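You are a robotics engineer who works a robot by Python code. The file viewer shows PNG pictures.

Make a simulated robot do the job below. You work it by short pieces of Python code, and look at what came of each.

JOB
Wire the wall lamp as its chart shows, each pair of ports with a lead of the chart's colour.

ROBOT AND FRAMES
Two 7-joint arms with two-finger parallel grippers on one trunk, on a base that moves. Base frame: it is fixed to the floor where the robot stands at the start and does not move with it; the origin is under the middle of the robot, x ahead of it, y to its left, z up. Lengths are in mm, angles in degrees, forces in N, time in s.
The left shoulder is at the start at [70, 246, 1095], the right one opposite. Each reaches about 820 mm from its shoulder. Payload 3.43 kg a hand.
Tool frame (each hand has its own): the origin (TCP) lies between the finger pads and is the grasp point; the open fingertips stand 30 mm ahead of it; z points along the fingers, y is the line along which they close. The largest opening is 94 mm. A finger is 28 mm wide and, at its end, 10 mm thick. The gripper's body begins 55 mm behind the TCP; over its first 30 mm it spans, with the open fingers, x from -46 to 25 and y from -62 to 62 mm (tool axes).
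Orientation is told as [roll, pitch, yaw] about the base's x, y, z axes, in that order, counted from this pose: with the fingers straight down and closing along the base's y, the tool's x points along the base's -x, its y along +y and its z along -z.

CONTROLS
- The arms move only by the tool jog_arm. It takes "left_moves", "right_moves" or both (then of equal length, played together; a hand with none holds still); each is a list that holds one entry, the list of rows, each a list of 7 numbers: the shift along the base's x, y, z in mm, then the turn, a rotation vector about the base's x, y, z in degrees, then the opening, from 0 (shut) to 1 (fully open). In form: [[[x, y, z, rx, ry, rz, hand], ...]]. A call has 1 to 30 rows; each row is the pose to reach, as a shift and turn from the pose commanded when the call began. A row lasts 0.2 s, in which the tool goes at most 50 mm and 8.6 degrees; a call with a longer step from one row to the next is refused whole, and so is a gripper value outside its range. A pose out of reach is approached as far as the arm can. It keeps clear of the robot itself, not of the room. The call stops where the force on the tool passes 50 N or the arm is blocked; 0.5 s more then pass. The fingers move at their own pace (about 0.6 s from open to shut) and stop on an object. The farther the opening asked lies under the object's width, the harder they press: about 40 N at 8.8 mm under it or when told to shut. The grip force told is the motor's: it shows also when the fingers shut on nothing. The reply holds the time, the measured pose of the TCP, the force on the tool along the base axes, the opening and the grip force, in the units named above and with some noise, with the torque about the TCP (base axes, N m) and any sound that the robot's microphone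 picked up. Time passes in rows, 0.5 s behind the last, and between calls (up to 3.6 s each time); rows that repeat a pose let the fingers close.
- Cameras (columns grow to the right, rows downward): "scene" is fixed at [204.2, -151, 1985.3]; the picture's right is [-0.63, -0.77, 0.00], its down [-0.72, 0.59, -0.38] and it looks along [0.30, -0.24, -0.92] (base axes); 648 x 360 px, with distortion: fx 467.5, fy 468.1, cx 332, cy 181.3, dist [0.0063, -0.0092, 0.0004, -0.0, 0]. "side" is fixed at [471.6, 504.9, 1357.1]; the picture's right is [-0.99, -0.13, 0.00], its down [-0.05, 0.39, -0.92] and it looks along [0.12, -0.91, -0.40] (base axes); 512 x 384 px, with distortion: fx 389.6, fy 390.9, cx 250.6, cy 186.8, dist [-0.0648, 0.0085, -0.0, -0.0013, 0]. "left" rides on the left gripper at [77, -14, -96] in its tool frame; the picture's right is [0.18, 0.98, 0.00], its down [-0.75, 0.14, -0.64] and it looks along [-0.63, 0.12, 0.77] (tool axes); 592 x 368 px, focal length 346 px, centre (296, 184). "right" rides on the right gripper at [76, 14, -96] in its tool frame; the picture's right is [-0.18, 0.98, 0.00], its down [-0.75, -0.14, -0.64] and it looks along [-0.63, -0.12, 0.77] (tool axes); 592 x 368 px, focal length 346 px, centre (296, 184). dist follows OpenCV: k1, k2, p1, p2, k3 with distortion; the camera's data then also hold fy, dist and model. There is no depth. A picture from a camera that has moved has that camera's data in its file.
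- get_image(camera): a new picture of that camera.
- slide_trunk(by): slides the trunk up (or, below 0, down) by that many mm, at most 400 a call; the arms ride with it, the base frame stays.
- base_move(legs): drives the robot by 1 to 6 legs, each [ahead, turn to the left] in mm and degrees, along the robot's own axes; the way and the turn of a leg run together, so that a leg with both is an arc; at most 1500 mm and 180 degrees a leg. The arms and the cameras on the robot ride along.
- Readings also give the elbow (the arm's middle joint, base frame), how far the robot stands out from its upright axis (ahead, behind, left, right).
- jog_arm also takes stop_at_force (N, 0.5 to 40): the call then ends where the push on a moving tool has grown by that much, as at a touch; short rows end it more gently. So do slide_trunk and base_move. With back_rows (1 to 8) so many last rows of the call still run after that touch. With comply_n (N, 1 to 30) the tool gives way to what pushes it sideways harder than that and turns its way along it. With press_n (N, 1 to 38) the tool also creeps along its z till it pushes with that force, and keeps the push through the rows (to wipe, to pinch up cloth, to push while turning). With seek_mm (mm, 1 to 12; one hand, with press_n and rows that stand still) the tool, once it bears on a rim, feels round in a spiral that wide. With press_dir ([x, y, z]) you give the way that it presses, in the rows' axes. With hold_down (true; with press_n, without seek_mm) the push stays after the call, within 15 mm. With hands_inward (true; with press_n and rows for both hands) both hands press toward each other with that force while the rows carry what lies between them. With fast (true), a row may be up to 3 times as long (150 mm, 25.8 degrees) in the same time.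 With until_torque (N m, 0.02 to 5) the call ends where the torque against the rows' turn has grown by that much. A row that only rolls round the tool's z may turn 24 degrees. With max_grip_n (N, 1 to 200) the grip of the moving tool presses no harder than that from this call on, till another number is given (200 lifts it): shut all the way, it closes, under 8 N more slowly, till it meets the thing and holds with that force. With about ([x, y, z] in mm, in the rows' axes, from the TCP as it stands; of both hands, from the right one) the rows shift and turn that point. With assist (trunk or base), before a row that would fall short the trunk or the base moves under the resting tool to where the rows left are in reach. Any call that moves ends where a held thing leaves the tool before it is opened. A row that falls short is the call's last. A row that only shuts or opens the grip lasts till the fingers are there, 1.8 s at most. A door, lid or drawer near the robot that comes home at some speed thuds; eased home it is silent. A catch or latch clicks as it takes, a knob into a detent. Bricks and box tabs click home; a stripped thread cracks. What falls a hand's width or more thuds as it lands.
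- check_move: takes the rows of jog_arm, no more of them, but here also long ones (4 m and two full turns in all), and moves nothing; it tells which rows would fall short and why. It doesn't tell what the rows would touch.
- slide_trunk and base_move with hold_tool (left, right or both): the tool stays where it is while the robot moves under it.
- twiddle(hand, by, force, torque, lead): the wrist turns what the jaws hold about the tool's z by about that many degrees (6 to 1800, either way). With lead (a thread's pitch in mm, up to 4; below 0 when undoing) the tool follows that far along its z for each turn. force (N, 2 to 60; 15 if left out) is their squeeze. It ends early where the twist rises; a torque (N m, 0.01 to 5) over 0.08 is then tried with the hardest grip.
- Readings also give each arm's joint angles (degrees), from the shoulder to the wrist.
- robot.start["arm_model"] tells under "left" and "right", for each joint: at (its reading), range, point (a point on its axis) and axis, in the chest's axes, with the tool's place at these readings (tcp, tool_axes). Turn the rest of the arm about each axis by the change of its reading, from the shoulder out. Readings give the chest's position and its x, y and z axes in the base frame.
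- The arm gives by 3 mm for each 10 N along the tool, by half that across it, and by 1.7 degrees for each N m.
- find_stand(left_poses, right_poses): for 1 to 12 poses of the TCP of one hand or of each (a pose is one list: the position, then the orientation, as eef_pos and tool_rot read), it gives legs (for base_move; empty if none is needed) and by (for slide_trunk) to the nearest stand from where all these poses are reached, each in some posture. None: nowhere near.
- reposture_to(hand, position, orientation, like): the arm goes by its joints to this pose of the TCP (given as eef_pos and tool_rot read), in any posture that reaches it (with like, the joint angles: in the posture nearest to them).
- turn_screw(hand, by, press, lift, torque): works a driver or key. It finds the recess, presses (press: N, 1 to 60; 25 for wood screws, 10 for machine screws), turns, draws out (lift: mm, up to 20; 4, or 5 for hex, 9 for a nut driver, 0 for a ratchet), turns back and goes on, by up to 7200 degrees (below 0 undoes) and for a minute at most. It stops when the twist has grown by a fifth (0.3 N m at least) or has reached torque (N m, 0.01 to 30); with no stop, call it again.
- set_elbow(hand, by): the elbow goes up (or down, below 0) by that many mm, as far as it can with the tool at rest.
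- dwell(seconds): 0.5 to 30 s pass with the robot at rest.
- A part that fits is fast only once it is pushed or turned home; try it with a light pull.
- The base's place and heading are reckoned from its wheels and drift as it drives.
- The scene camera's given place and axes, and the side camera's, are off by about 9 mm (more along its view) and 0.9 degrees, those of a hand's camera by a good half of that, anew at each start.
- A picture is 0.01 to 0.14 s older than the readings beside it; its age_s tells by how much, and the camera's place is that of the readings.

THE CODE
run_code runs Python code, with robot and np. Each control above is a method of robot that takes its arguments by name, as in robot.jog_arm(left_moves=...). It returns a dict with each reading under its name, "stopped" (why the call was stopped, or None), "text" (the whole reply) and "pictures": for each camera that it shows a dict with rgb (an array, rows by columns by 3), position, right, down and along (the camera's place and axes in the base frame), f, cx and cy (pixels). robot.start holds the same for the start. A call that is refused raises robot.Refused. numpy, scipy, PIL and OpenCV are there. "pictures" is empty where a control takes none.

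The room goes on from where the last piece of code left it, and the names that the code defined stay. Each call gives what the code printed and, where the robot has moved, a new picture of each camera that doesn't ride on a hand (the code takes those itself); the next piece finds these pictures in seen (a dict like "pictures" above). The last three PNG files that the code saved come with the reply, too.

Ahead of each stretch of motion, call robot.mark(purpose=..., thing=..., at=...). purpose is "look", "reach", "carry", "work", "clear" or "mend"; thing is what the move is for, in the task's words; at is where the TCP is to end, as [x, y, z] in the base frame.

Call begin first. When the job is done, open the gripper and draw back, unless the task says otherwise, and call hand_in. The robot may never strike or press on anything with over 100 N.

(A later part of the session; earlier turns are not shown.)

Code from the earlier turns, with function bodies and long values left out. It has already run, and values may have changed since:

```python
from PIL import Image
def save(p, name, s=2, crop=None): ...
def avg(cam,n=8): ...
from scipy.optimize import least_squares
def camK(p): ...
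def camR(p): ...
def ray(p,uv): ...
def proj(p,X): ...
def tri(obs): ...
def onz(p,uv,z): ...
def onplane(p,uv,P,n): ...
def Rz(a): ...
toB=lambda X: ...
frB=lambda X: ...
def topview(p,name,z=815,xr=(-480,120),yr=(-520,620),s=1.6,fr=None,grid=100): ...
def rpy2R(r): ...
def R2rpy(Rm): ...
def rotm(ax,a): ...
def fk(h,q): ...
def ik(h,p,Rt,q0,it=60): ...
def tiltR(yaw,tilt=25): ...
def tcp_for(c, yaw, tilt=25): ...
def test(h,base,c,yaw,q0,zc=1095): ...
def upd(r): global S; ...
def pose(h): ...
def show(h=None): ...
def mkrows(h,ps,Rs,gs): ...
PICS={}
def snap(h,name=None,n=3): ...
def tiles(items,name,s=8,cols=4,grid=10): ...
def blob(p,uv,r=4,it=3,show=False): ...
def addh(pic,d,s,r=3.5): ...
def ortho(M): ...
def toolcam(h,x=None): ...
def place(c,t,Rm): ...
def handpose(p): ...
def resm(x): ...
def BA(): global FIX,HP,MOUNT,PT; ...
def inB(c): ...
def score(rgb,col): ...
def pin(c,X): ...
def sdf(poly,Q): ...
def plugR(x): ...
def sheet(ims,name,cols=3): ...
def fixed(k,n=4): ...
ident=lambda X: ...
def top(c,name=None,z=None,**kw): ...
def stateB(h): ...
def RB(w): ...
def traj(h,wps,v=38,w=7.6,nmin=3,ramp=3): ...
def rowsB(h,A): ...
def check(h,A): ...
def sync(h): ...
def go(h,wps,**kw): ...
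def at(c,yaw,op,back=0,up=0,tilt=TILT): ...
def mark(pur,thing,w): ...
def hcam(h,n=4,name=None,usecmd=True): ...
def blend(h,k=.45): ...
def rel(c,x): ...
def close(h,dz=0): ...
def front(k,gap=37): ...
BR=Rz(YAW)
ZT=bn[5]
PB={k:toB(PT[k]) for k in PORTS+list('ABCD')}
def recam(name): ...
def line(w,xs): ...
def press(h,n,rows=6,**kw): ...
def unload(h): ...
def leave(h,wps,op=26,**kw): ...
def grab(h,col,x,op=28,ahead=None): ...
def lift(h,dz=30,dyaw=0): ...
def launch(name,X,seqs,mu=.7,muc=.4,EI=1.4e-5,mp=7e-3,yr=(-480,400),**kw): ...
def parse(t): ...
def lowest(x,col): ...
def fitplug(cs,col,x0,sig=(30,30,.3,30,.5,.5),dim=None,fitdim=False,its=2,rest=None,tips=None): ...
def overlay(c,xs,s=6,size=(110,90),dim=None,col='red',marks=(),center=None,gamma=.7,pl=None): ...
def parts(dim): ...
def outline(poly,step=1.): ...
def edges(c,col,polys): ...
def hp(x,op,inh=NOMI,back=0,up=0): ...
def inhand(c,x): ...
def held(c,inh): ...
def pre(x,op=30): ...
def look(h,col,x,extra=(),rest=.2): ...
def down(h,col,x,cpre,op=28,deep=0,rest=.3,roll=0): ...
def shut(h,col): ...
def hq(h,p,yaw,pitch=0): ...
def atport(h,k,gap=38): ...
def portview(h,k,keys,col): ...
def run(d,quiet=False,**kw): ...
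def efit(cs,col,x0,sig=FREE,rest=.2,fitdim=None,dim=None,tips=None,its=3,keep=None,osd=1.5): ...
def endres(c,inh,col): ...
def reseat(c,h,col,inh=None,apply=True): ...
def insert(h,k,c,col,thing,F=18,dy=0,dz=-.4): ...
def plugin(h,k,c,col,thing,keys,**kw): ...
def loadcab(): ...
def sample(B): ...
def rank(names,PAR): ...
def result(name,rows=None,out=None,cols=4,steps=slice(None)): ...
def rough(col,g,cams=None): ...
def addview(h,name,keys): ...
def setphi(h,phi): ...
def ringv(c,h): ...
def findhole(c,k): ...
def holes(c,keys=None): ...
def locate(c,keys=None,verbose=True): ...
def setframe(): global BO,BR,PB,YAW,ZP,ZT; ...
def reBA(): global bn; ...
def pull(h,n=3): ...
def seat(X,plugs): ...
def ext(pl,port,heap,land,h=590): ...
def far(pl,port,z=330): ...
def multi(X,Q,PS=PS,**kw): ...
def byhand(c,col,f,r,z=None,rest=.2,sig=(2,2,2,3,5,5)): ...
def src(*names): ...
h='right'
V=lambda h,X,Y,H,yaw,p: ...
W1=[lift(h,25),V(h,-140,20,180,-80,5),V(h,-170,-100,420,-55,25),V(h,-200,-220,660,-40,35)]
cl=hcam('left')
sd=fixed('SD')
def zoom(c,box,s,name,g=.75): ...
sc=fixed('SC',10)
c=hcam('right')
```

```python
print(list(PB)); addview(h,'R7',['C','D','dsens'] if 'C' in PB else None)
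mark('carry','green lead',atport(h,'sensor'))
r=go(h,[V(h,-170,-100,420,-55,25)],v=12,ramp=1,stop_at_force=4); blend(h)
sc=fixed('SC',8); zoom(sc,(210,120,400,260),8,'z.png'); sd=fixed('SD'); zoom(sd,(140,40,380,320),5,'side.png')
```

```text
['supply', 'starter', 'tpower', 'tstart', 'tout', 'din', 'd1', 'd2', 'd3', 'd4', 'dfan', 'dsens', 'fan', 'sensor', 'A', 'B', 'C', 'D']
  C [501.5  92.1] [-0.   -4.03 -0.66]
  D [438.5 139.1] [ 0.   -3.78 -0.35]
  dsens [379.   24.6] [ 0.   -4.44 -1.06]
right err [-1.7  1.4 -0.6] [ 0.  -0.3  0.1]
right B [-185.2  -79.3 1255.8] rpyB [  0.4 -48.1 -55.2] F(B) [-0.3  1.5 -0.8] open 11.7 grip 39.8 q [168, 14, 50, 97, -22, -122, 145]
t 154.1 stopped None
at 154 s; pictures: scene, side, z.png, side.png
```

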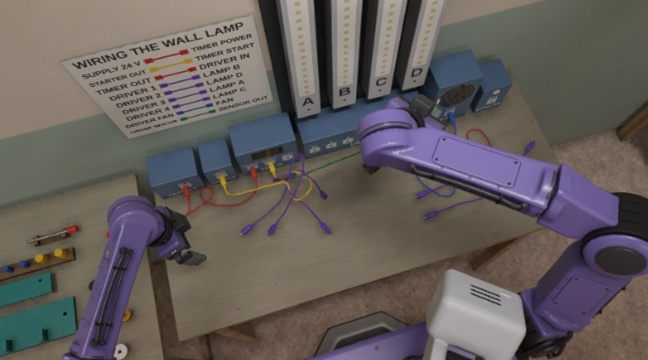

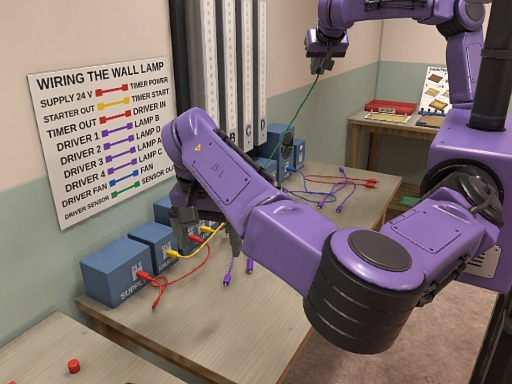

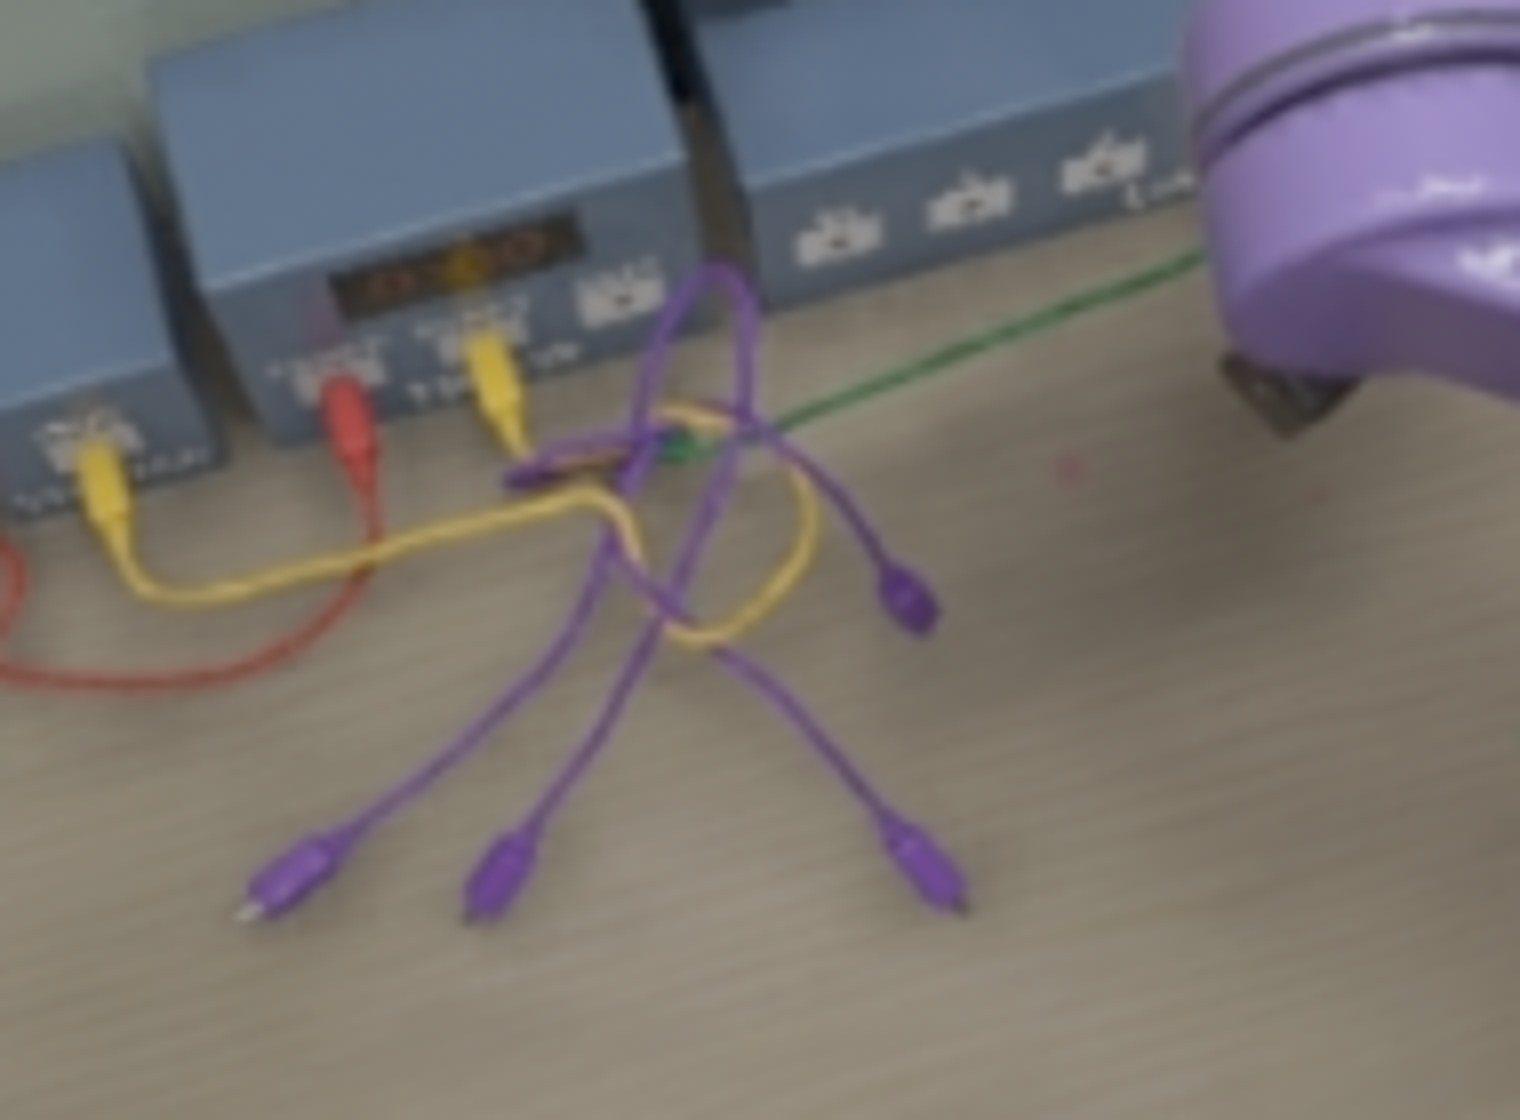

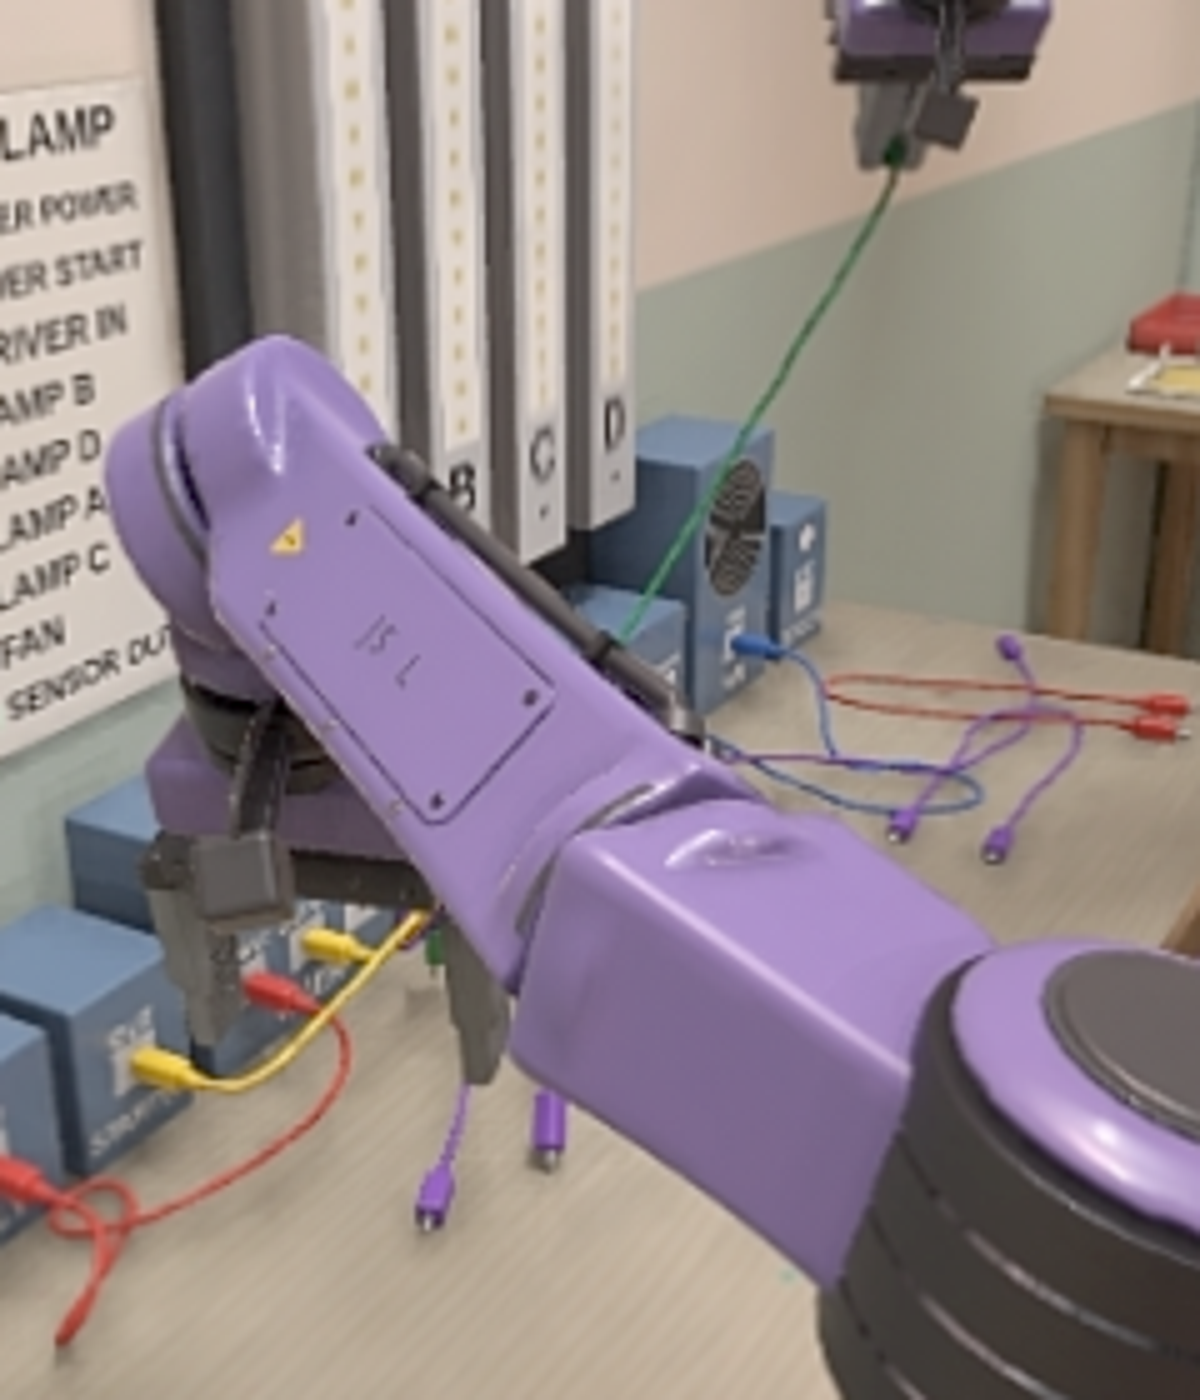

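```python
Wn=[V(h,-188,-95,540,-46,32),V(h,-205,-95,620,-42,36)]
W2=[V(h,-270,-80,540,-25,35),V(h,-270,-100,450,-20,20),V(h,-190,-300,240,-15,10),atport(h,'sensor')]
check(h,traj(h,Wn)); check(h,traj(h,Wn+W2))
r=go(h,Wn,v=12,ramp=1,stop_at_force=3.5); blend(h)
sc=fixed('SC',4); zoom(sc,(210,120,400,260),8,'z.png'); sd=fixed('SD'); zoom(sd,(140,0,380,320),4,'side.png')
```

```text
8 every row is in reach
29 every row is in reach
right err [ 0.7 -0.5  0.6] [-0.1  0.2  0. ]
right B [-223.9  -77.8 1452.1] rpyB [ -0.4 -58.9 -41.6] F(B) [ 0.4 -0.3 -0.3] open 11.7 grip 39.8 q [170, 14, 66, 71, -23, -146, 131]
t 162.8 stopped None
at 165 s; pictures: scene, side, z.png, side.png
```

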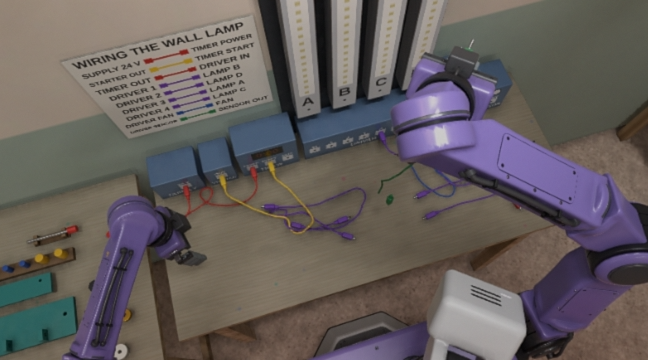

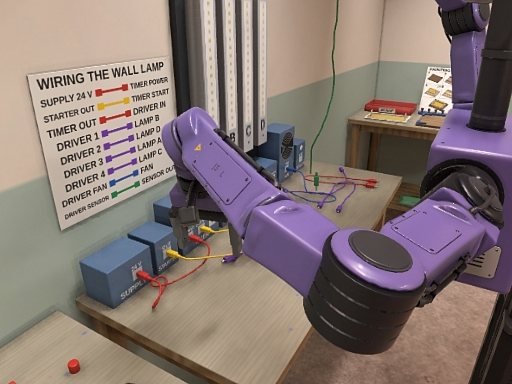

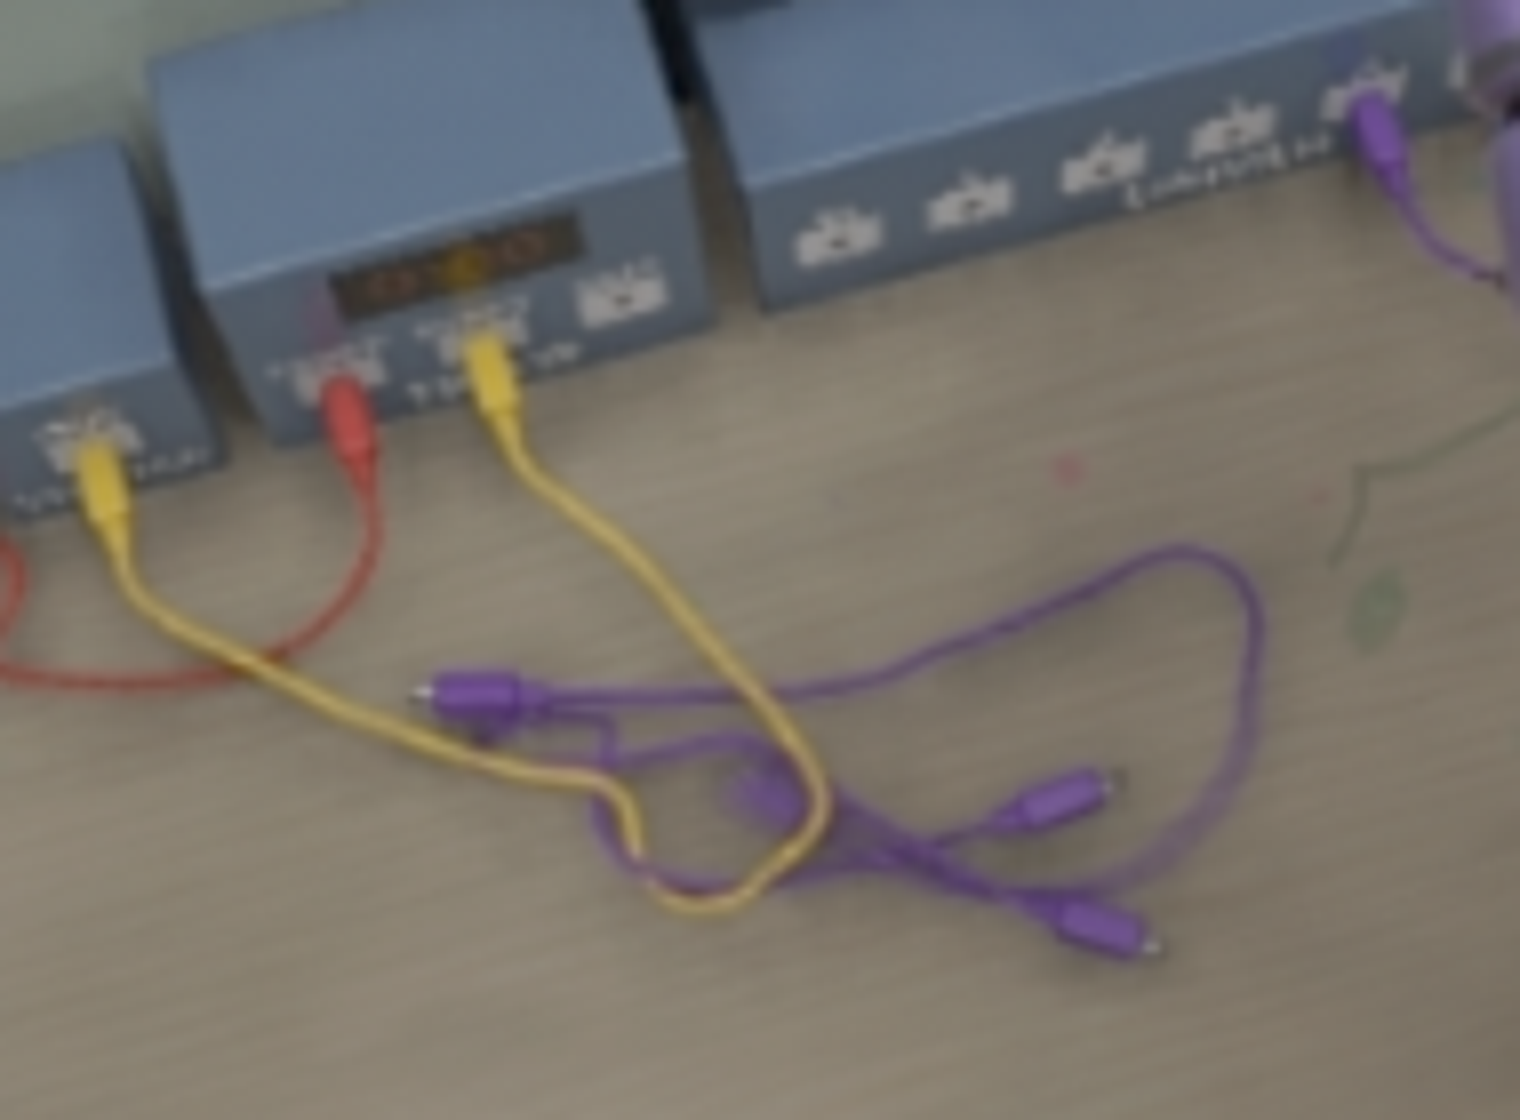

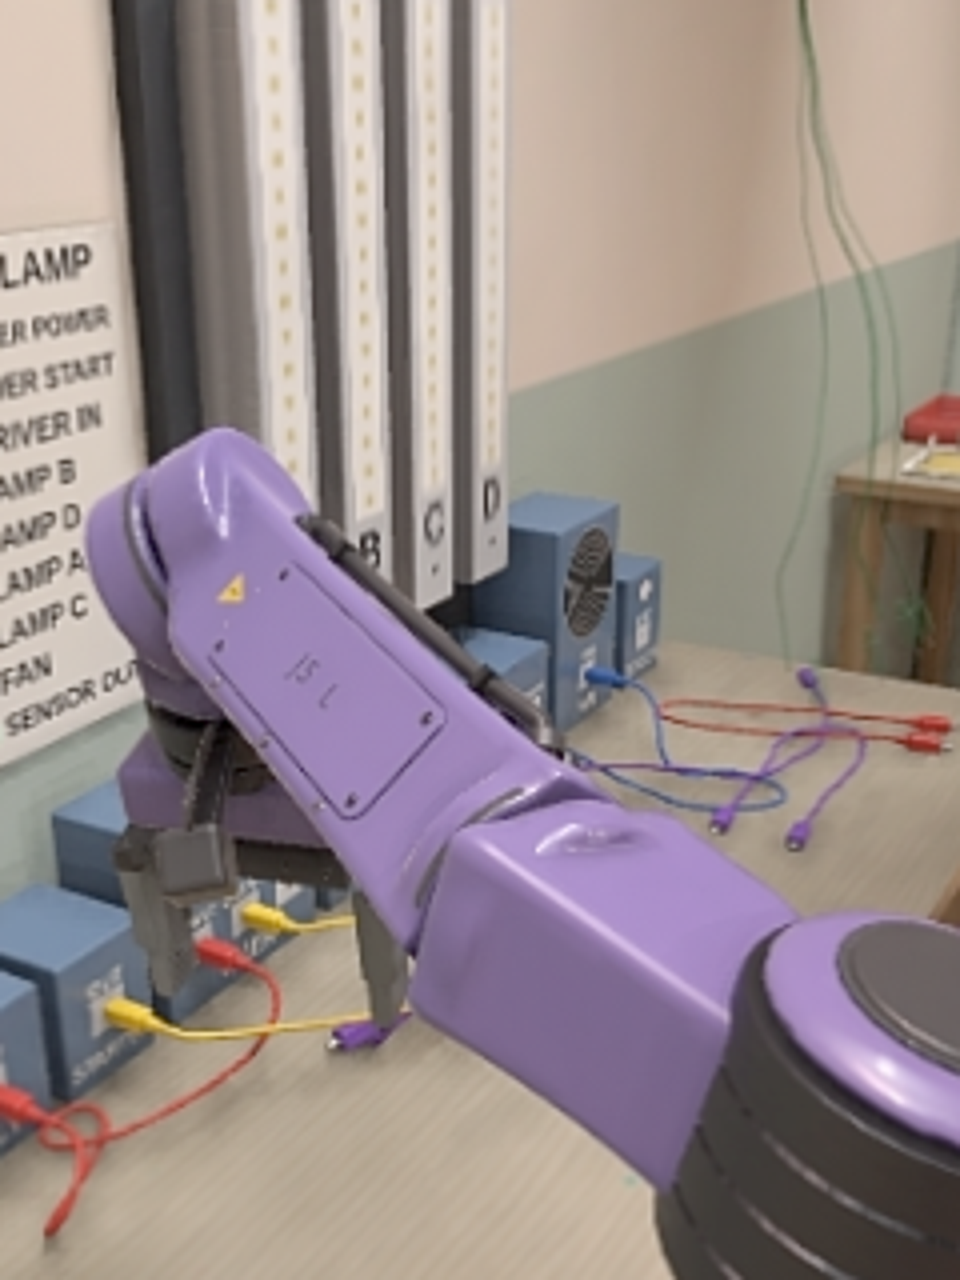

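```python
sc=fixed('SC',8); top(sc,'top.png'); sd=fixed('SD'); zoom(sd,(140,0,380,320),4,'side.png'); cl=hcam('left'); save(cl,'left.png',2)
```

```text
at 172 s; pictures: top.png, side.png, left.png
```

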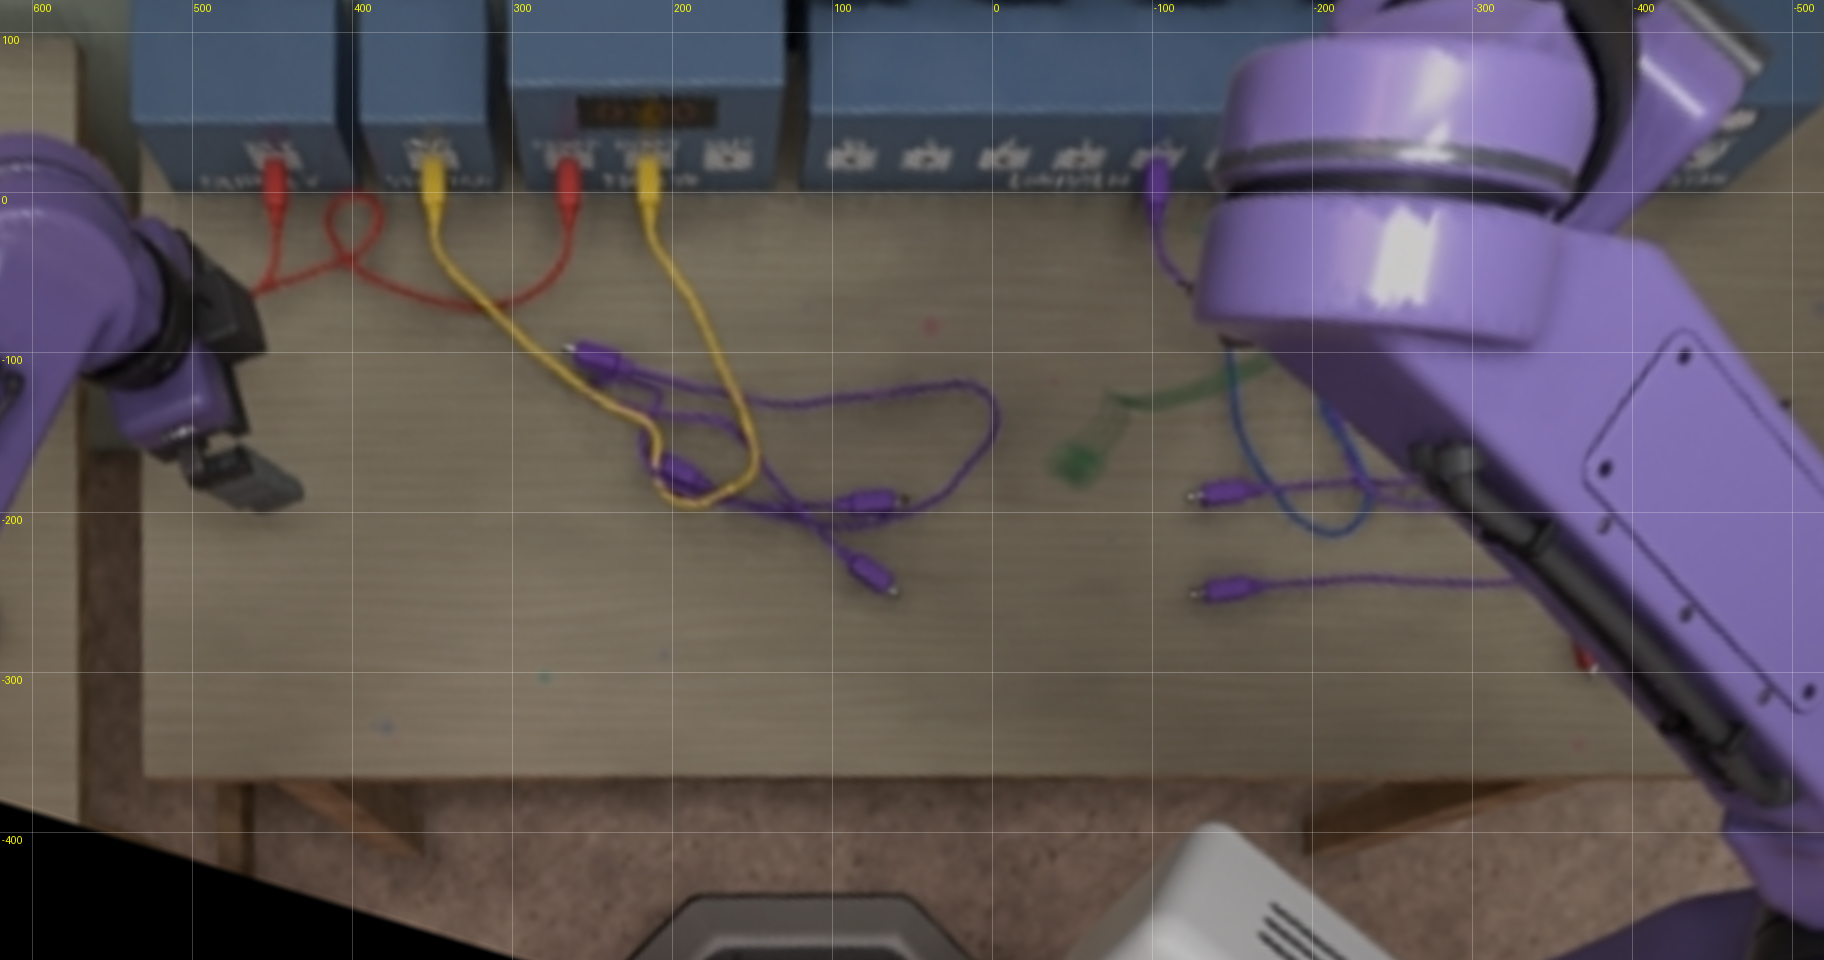

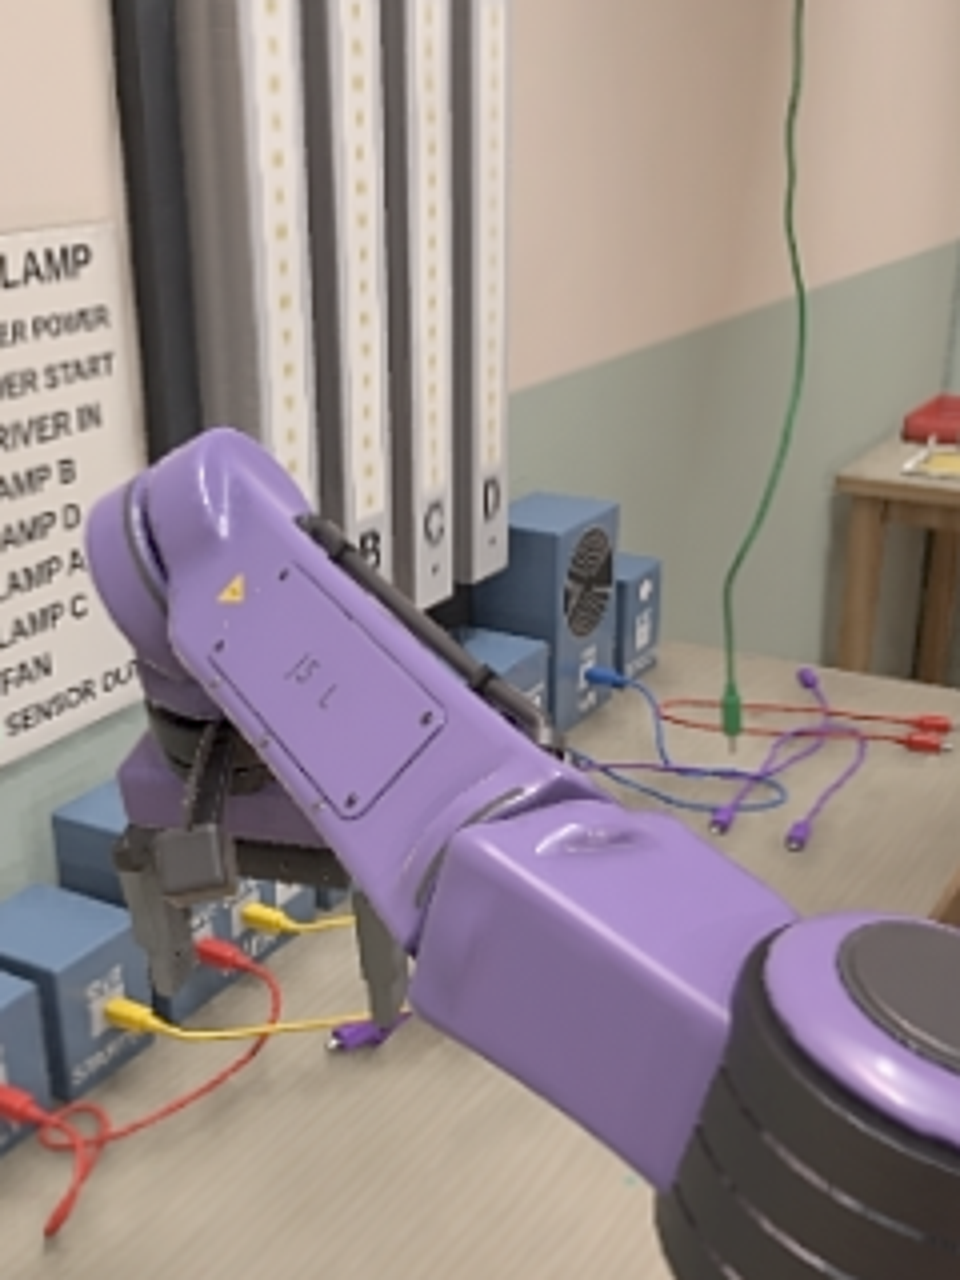

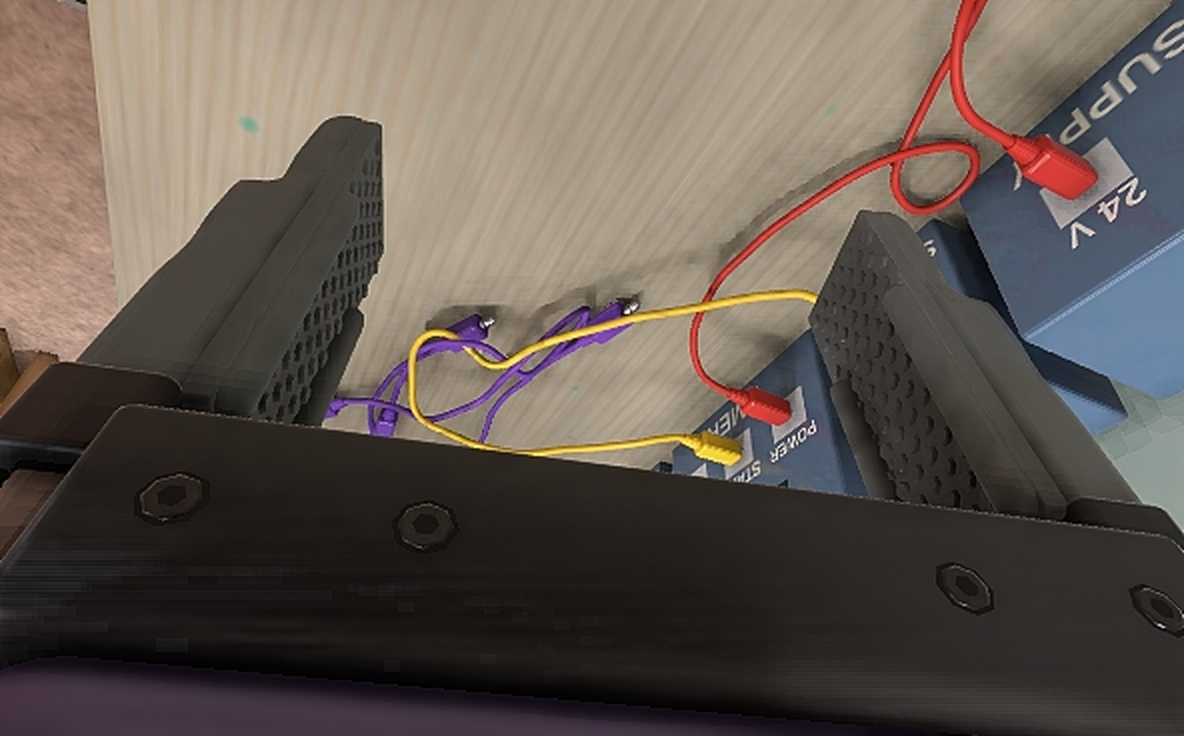

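```python
def tri(obs):
    A=np.zeros((3,3));b=np.zeros(3)
    for c_,uv in obs:
        d=ray(c_,uv); d=d/np.linalg.norm(d); M=np.eye(3)-np.outer(d,d); A+=M; b+=M@c_['position']
    X=np.linalg.solve(A,b); return X,[ (pin(c_,X)-uv).round(1) for c_,uv in obs]
uvs=pin(sc,np.array([-172,-52,ZT+4.]))
print(tri([(sc,uvs),(sd,np.array([323,179.5]))]))
Wd=[V(h,-280,0,550,-35,32),V(h,-285,-25,470,-30,24),V(h,-255,-85,370,-22,14),V(h,-165,-130,250,-12,6),V(h,-80,-178,130,-3,0),atport(h,'dsens')]
A=traj(h,Wd,v=30); print(len(A)); check(h,A)
```

```text
(array([-225.13,  -23.05,  963.37]), [array([1.6, 2.8]), array([-2.6, -0.9])])
28
28 every row is in reach
at 172 s; pictures: scene, side
```

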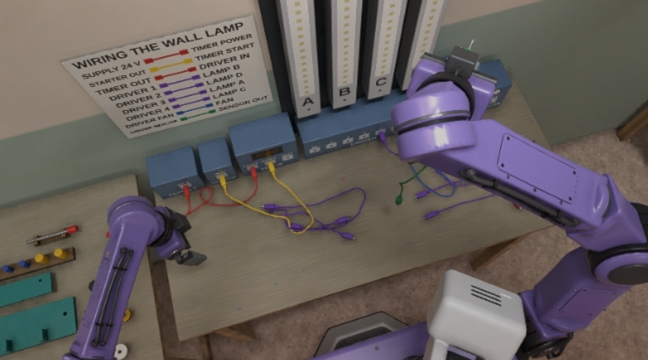

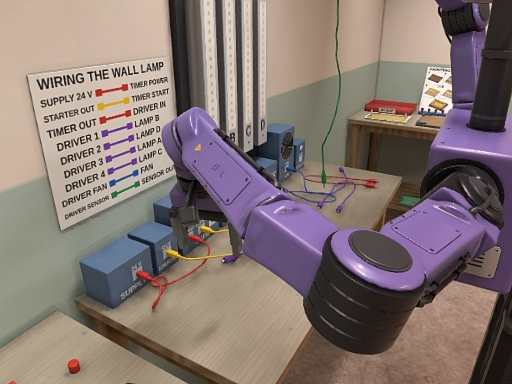

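```python
Wd=[V(h,-255,-25,545,-38,32),V(h,-262,-45,480,-33,26),V(h,-250,-90,380,-24,15),V(h,-168,-132,250,-12,6),V(h,-80,-178,130,-3,0),atport(h,'dsens')]
A=traj(h,Wd,v=27); print(len(A)); 
mark('carry','green lead',Wd[-1]); r=run({h:A}); blend(h)
c=hcam(h); reseat(c,h,'green'); c,d=portview(h,'dsens',None,'green')
sc=fixed('SC',4); top(sc,'top.png')
```

```text
29
right err [ 1.5  0.2 -1.9] [ 0.   0.1 -0.1]
right B [ -50.3 -183.5  887.4] rpyB [  0.  -22.8  -0.1] F(B) [-0.4  0.5 -0.8] open 11.7 grip 40.1 q [87, 57, 88, 101, -85, -83, 72]
t 178.6 stopped None
end residuals [ 0.68 -1.11] (9, 6) -> [-2.95 29.08 23.43]
no hole seen
plug [ -36.48 -182.98  861.89   -0.13   -0.59   -0.02] tip-hole [-9.49  0.64 -1.68]
at 179 s; pictures: scene, side, right.png, t.png, top.png
```

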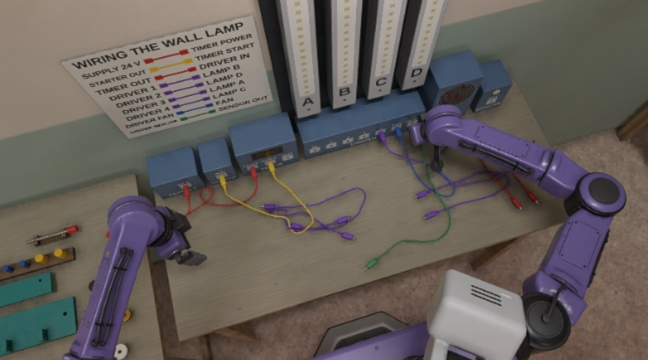

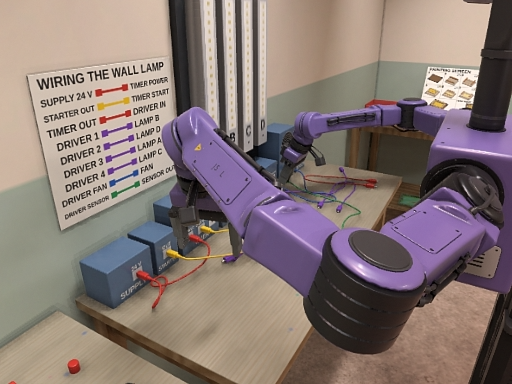

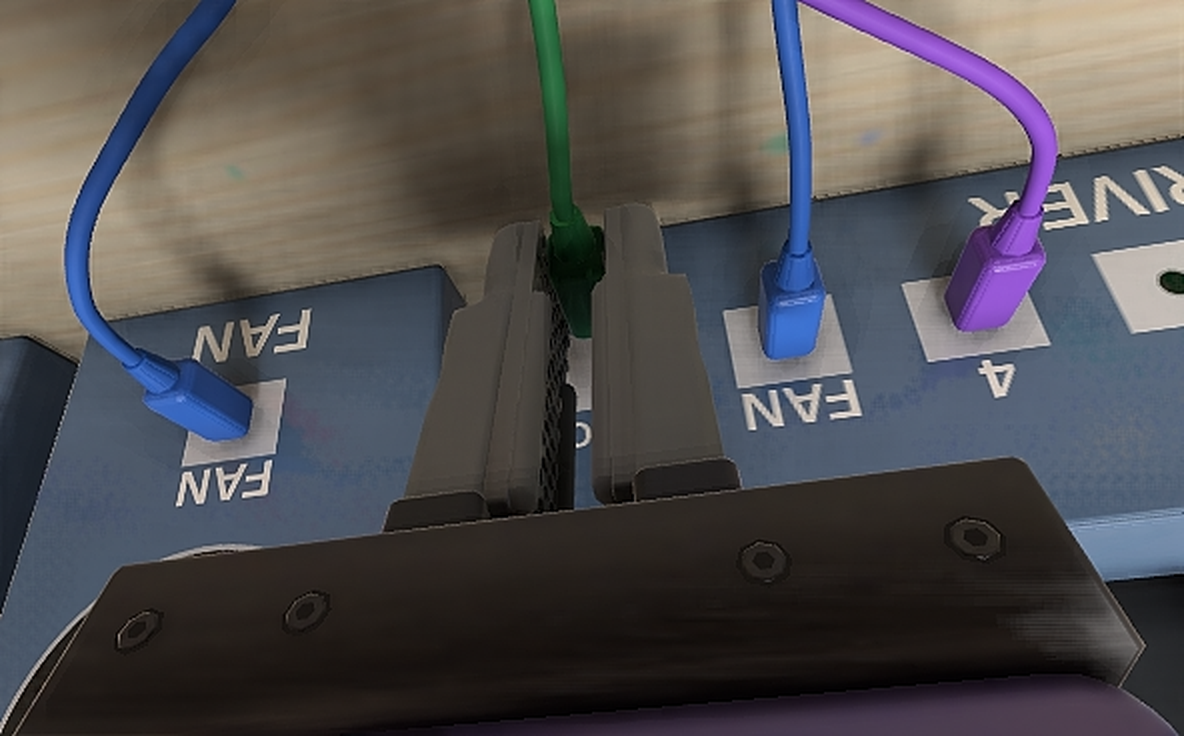

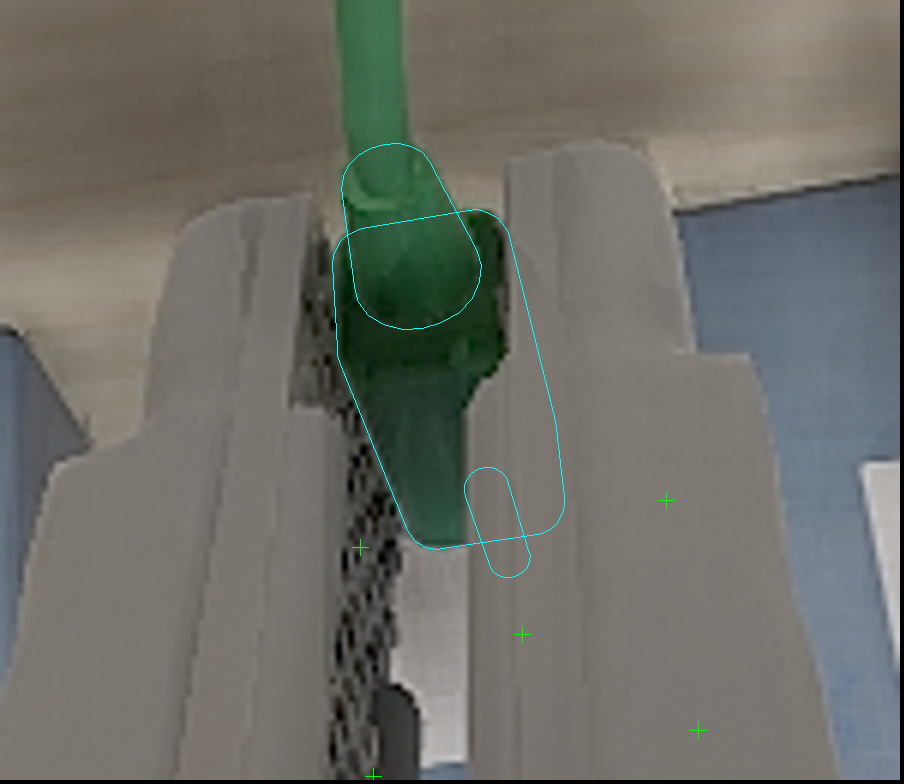

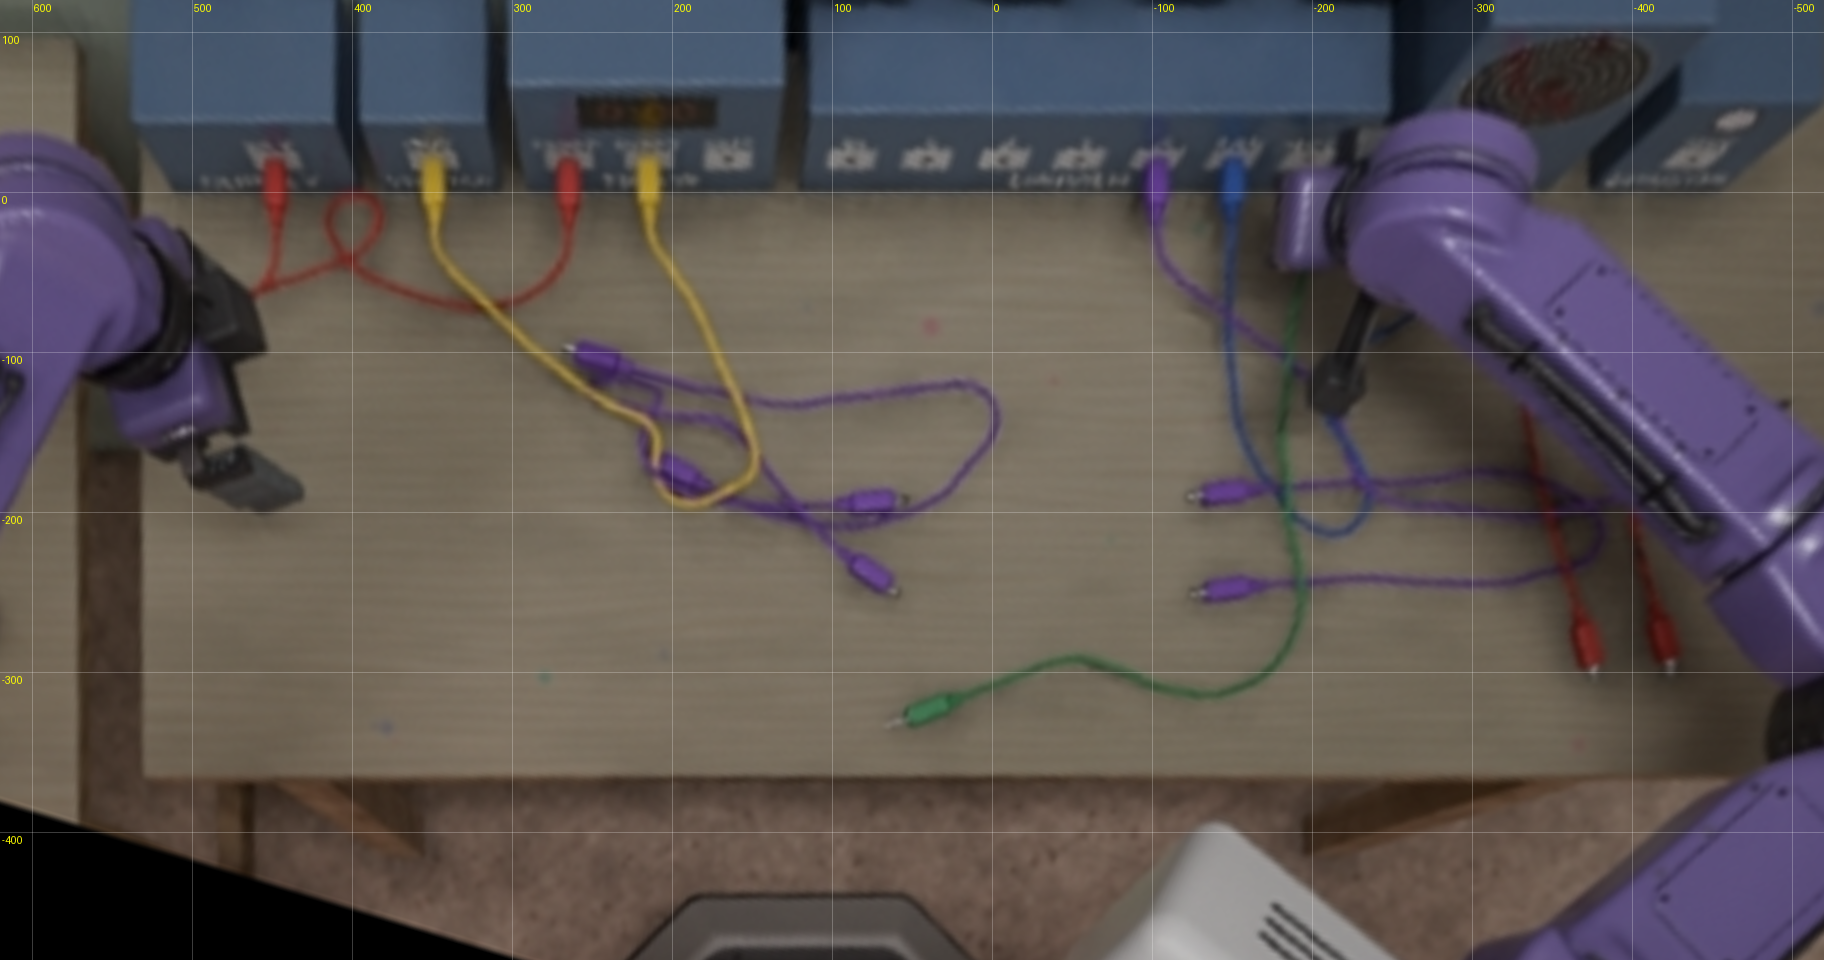

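```python
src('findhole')
from scipy.ndimage import map_coordinates, gaussian_filter
def patchedges(c,k,box=(14,-11.3,11.5),rad=7):
    """subpixel points on the four edges of a port's white label; returns list of (side, uv)"""
    g=gaussian_filter(c['rgb'].astype(float).min(2),.5); rgb=c['rgb'].astype(float); out=[]
    a,b0,b1=box; sides={'L':([0,a,b0],[0,a,b1],[0,1,0]),'R':([0,-a,b0],[0,-a,b1],[0,-1,0]),'T':([0,-a,b1],[0,a,b1],[0,0,1]),'B':([0,-a,b0],[0,a,b0],[0,0,-1])}
    for s,(p,q,n) in sides.items():
        for t in np.linspace(.15,.85,9):
            X=PB[k]+np.array(p)*(1-t)+np.array(q)*t; u=pin(c,X); dn=pin(c,X+np.array(n)*.5)-u; dn/=np.linalg.norm(dn)
            ss=np.arange(-rad,rad+.01,.25); U=u+ss[:,None]*dn
            if U[:,0].min()<2 or U[:,0].max()>589 or U[:,1].min()<2 or U[:,1].max()>365: continue
            v=map_coordinates(g,[U[:,1]-.5,U[:,0]-.5],order=1); d=-np.gradient(v)
            i=np.argmax(d[8:-8])+8; ins=np.array([map_coordinates(rgb[...,j],[U[i-7:i-6,1]-.5,U[i-7:i-6,0]-.5],order=1)[0] for j in range(3)]); ou=np.array([map_coordinates(rgb[...,j],[U[i+7:i+8,1]-.5,U[i+7:i+8,0]-.5],order=1)[0] for j in range(3)])
            if not(ins.min()>.8*ins.max() and ins.min()>85 and ou[2]>1.25*ou[0] and ou[1]>1.08*ou[0] and ou[2]<2.1*ou[0]): continue
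            w=np.clip(d[i-5:i+6],0,None)**2; out.append((s,u+dn*(w@ss[i-5:i+6])/w.sum()))
    return out
def patchoff(c,k):
    E=patchedges(c,k); o={}
    for s in 'LRTB':
        v=[(onplane(c,u,PB[k],np.array([1.,0,0]))-PB[k])[1 if s in 'LR' else 2] for t,u in E if t==s]
        if len(v)>=3: o[s]=round(float(np.median(v)),2)
    return o
for name in ['R3','R4','R5','R6','L5','L6']:
    p=PICS[name]; t,Rm=handpose(p); cc=inB(place(toolcam(p['hand']),t,Rm)); cc.update(rgb=p['rgb'],tcp=toB(t),R=BR.T@Rm)
    for k in list(PB)[:14]:
        b=findhole(cc,k)
        if b is None: continue
        d=onplane(cc,b,PB[k],np.array([1.,0,0]))-PB[k]; o=patchoff(cc,k)
        print(name,k,round(np.linalg.norm(cc['position']-PB[k])),{s:round(v-d[1 if s in 'LR' else 2],2) for s,v in o.items()})
print('now'); 
for k in('d3','d4','dfan','dsens','fan'): print(k,patchoff(c,k))
```

```text
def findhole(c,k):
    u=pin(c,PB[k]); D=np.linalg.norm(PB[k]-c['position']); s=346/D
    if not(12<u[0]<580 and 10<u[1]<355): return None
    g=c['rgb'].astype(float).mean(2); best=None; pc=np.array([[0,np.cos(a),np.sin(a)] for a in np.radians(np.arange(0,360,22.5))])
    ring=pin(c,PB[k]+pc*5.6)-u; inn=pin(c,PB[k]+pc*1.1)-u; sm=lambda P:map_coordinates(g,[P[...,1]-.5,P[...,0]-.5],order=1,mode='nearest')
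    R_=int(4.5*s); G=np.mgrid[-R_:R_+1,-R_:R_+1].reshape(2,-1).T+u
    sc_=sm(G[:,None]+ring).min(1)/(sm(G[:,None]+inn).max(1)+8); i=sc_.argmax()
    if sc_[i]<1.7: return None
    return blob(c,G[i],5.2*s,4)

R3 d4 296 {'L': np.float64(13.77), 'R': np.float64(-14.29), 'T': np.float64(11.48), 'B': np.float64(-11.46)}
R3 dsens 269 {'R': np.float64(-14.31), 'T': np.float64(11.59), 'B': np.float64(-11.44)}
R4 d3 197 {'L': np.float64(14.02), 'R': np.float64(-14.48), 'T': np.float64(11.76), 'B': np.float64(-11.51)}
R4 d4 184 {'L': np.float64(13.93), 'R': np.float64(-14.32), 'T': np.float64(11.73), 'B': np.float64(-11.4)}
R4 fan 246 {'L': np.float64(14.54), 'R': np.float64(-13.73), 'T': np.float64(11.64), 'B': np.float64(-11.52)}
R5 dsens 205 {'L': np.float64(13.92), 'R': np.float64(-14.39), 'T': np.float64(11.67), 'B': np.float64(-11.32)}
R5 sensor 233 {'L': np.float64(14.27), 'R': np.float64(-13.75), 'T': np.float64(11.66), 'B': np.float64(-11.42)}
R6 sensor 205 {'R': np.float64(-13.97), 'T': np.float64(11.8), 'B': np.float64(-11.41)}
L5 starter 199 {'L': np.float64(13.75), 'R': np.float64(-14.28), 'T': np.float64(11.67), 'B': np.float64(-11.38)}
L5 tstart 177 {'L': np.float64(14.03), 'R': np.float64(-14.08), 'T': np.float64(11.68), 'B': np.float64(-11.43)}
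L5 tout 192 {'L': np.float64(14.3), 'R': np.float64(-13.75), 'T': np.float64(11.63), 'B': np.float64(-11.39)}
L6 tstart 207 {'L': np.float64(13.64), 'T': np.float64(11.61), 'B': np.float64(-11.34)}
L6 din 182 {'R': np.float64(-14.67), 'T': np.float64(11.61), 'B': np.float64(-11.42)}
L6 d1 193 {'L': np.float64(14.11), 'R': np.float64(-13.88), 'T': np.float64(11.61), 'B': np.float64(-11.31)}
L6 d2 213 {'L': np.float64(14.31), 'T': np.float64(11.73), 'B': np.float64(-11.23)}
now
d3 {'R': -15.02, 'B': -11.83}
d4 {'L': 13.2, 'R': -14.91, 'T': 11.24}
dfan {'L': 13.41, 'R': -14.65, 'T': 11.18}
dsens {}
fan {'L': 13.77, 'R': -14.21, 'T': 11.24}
at 179 s; pictures: none, as the robot has not moved
```

```python
PEDGE={'L':(1,14.1),'R':(1,-14.1),'T':(2,11.66),'B':(2,-11.4)}
def locate(c,keys=None,verbose=True):
    H={k:findhole(c,k) for k in(keys or PB)}; H={k:v for k,v in H.items() if v is not None}
    E=[]
    for k in (keys or PB):
        if len(k)==1 or np.linalg.norm(PB[k]-c['position'])>260: continue
        e=patchedges(c,k)
        for s in 'LRTB':
            v=[u for t,u in e if t==s]
            if len(v)>=3:
                off=[(onplane(c,u,PB[k],np.array([1.,0,0]))-PB[k])[PEDGE[s][0]] for u in v]; E.append((k,s,v[int(np.argsort(off)[len(off)//2])]))
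    if not H and not E: print('nothing seen'); return c['tcp']
    def f(d):
        cc={**c,'position':c['position']+d}
        r=[((pin(cc,PB[k])-u)/.4) for k,u in H.items()]
        r+=[[((onplane(cc,u,PB[k]+[.0,0,0],np.array([1.,0,0]))-PB[k])[PEDGE[s][0]]-PEDGE[s][1])/.45] for k,s,u in E]
        return np.r_[np.concatenate(r),d/1.3]
    so=least_squares(f,np.zeros(3),loss='soft_l1',f_scale=1.5)
    if verbose: print('tcp by',list(H),len(E),'edges',(c['tcp']+so.x).round(2),'shift',so.x.round(2),'res',(so.fun[:-3]*.4).round(1))
    return c['tcp']+so.x
c,d=portview(h,'dsens',None,'green')
```

```text
tcp by [] 11 edges [ -50.98 -182.37  888.2 ] shift [-0.5   0.57  0.65] res [-0.  -0.  -0.1 -0.   0.   0.   0.1 -0.  -0.1  0.1  0. ]
plug [ -36.98 -182.41  862.54   -0.13   -0.59   -0.02] tip-hole [-9.98  1.21 -1.03]
at 179 s; pictures: right.png, t.png
```

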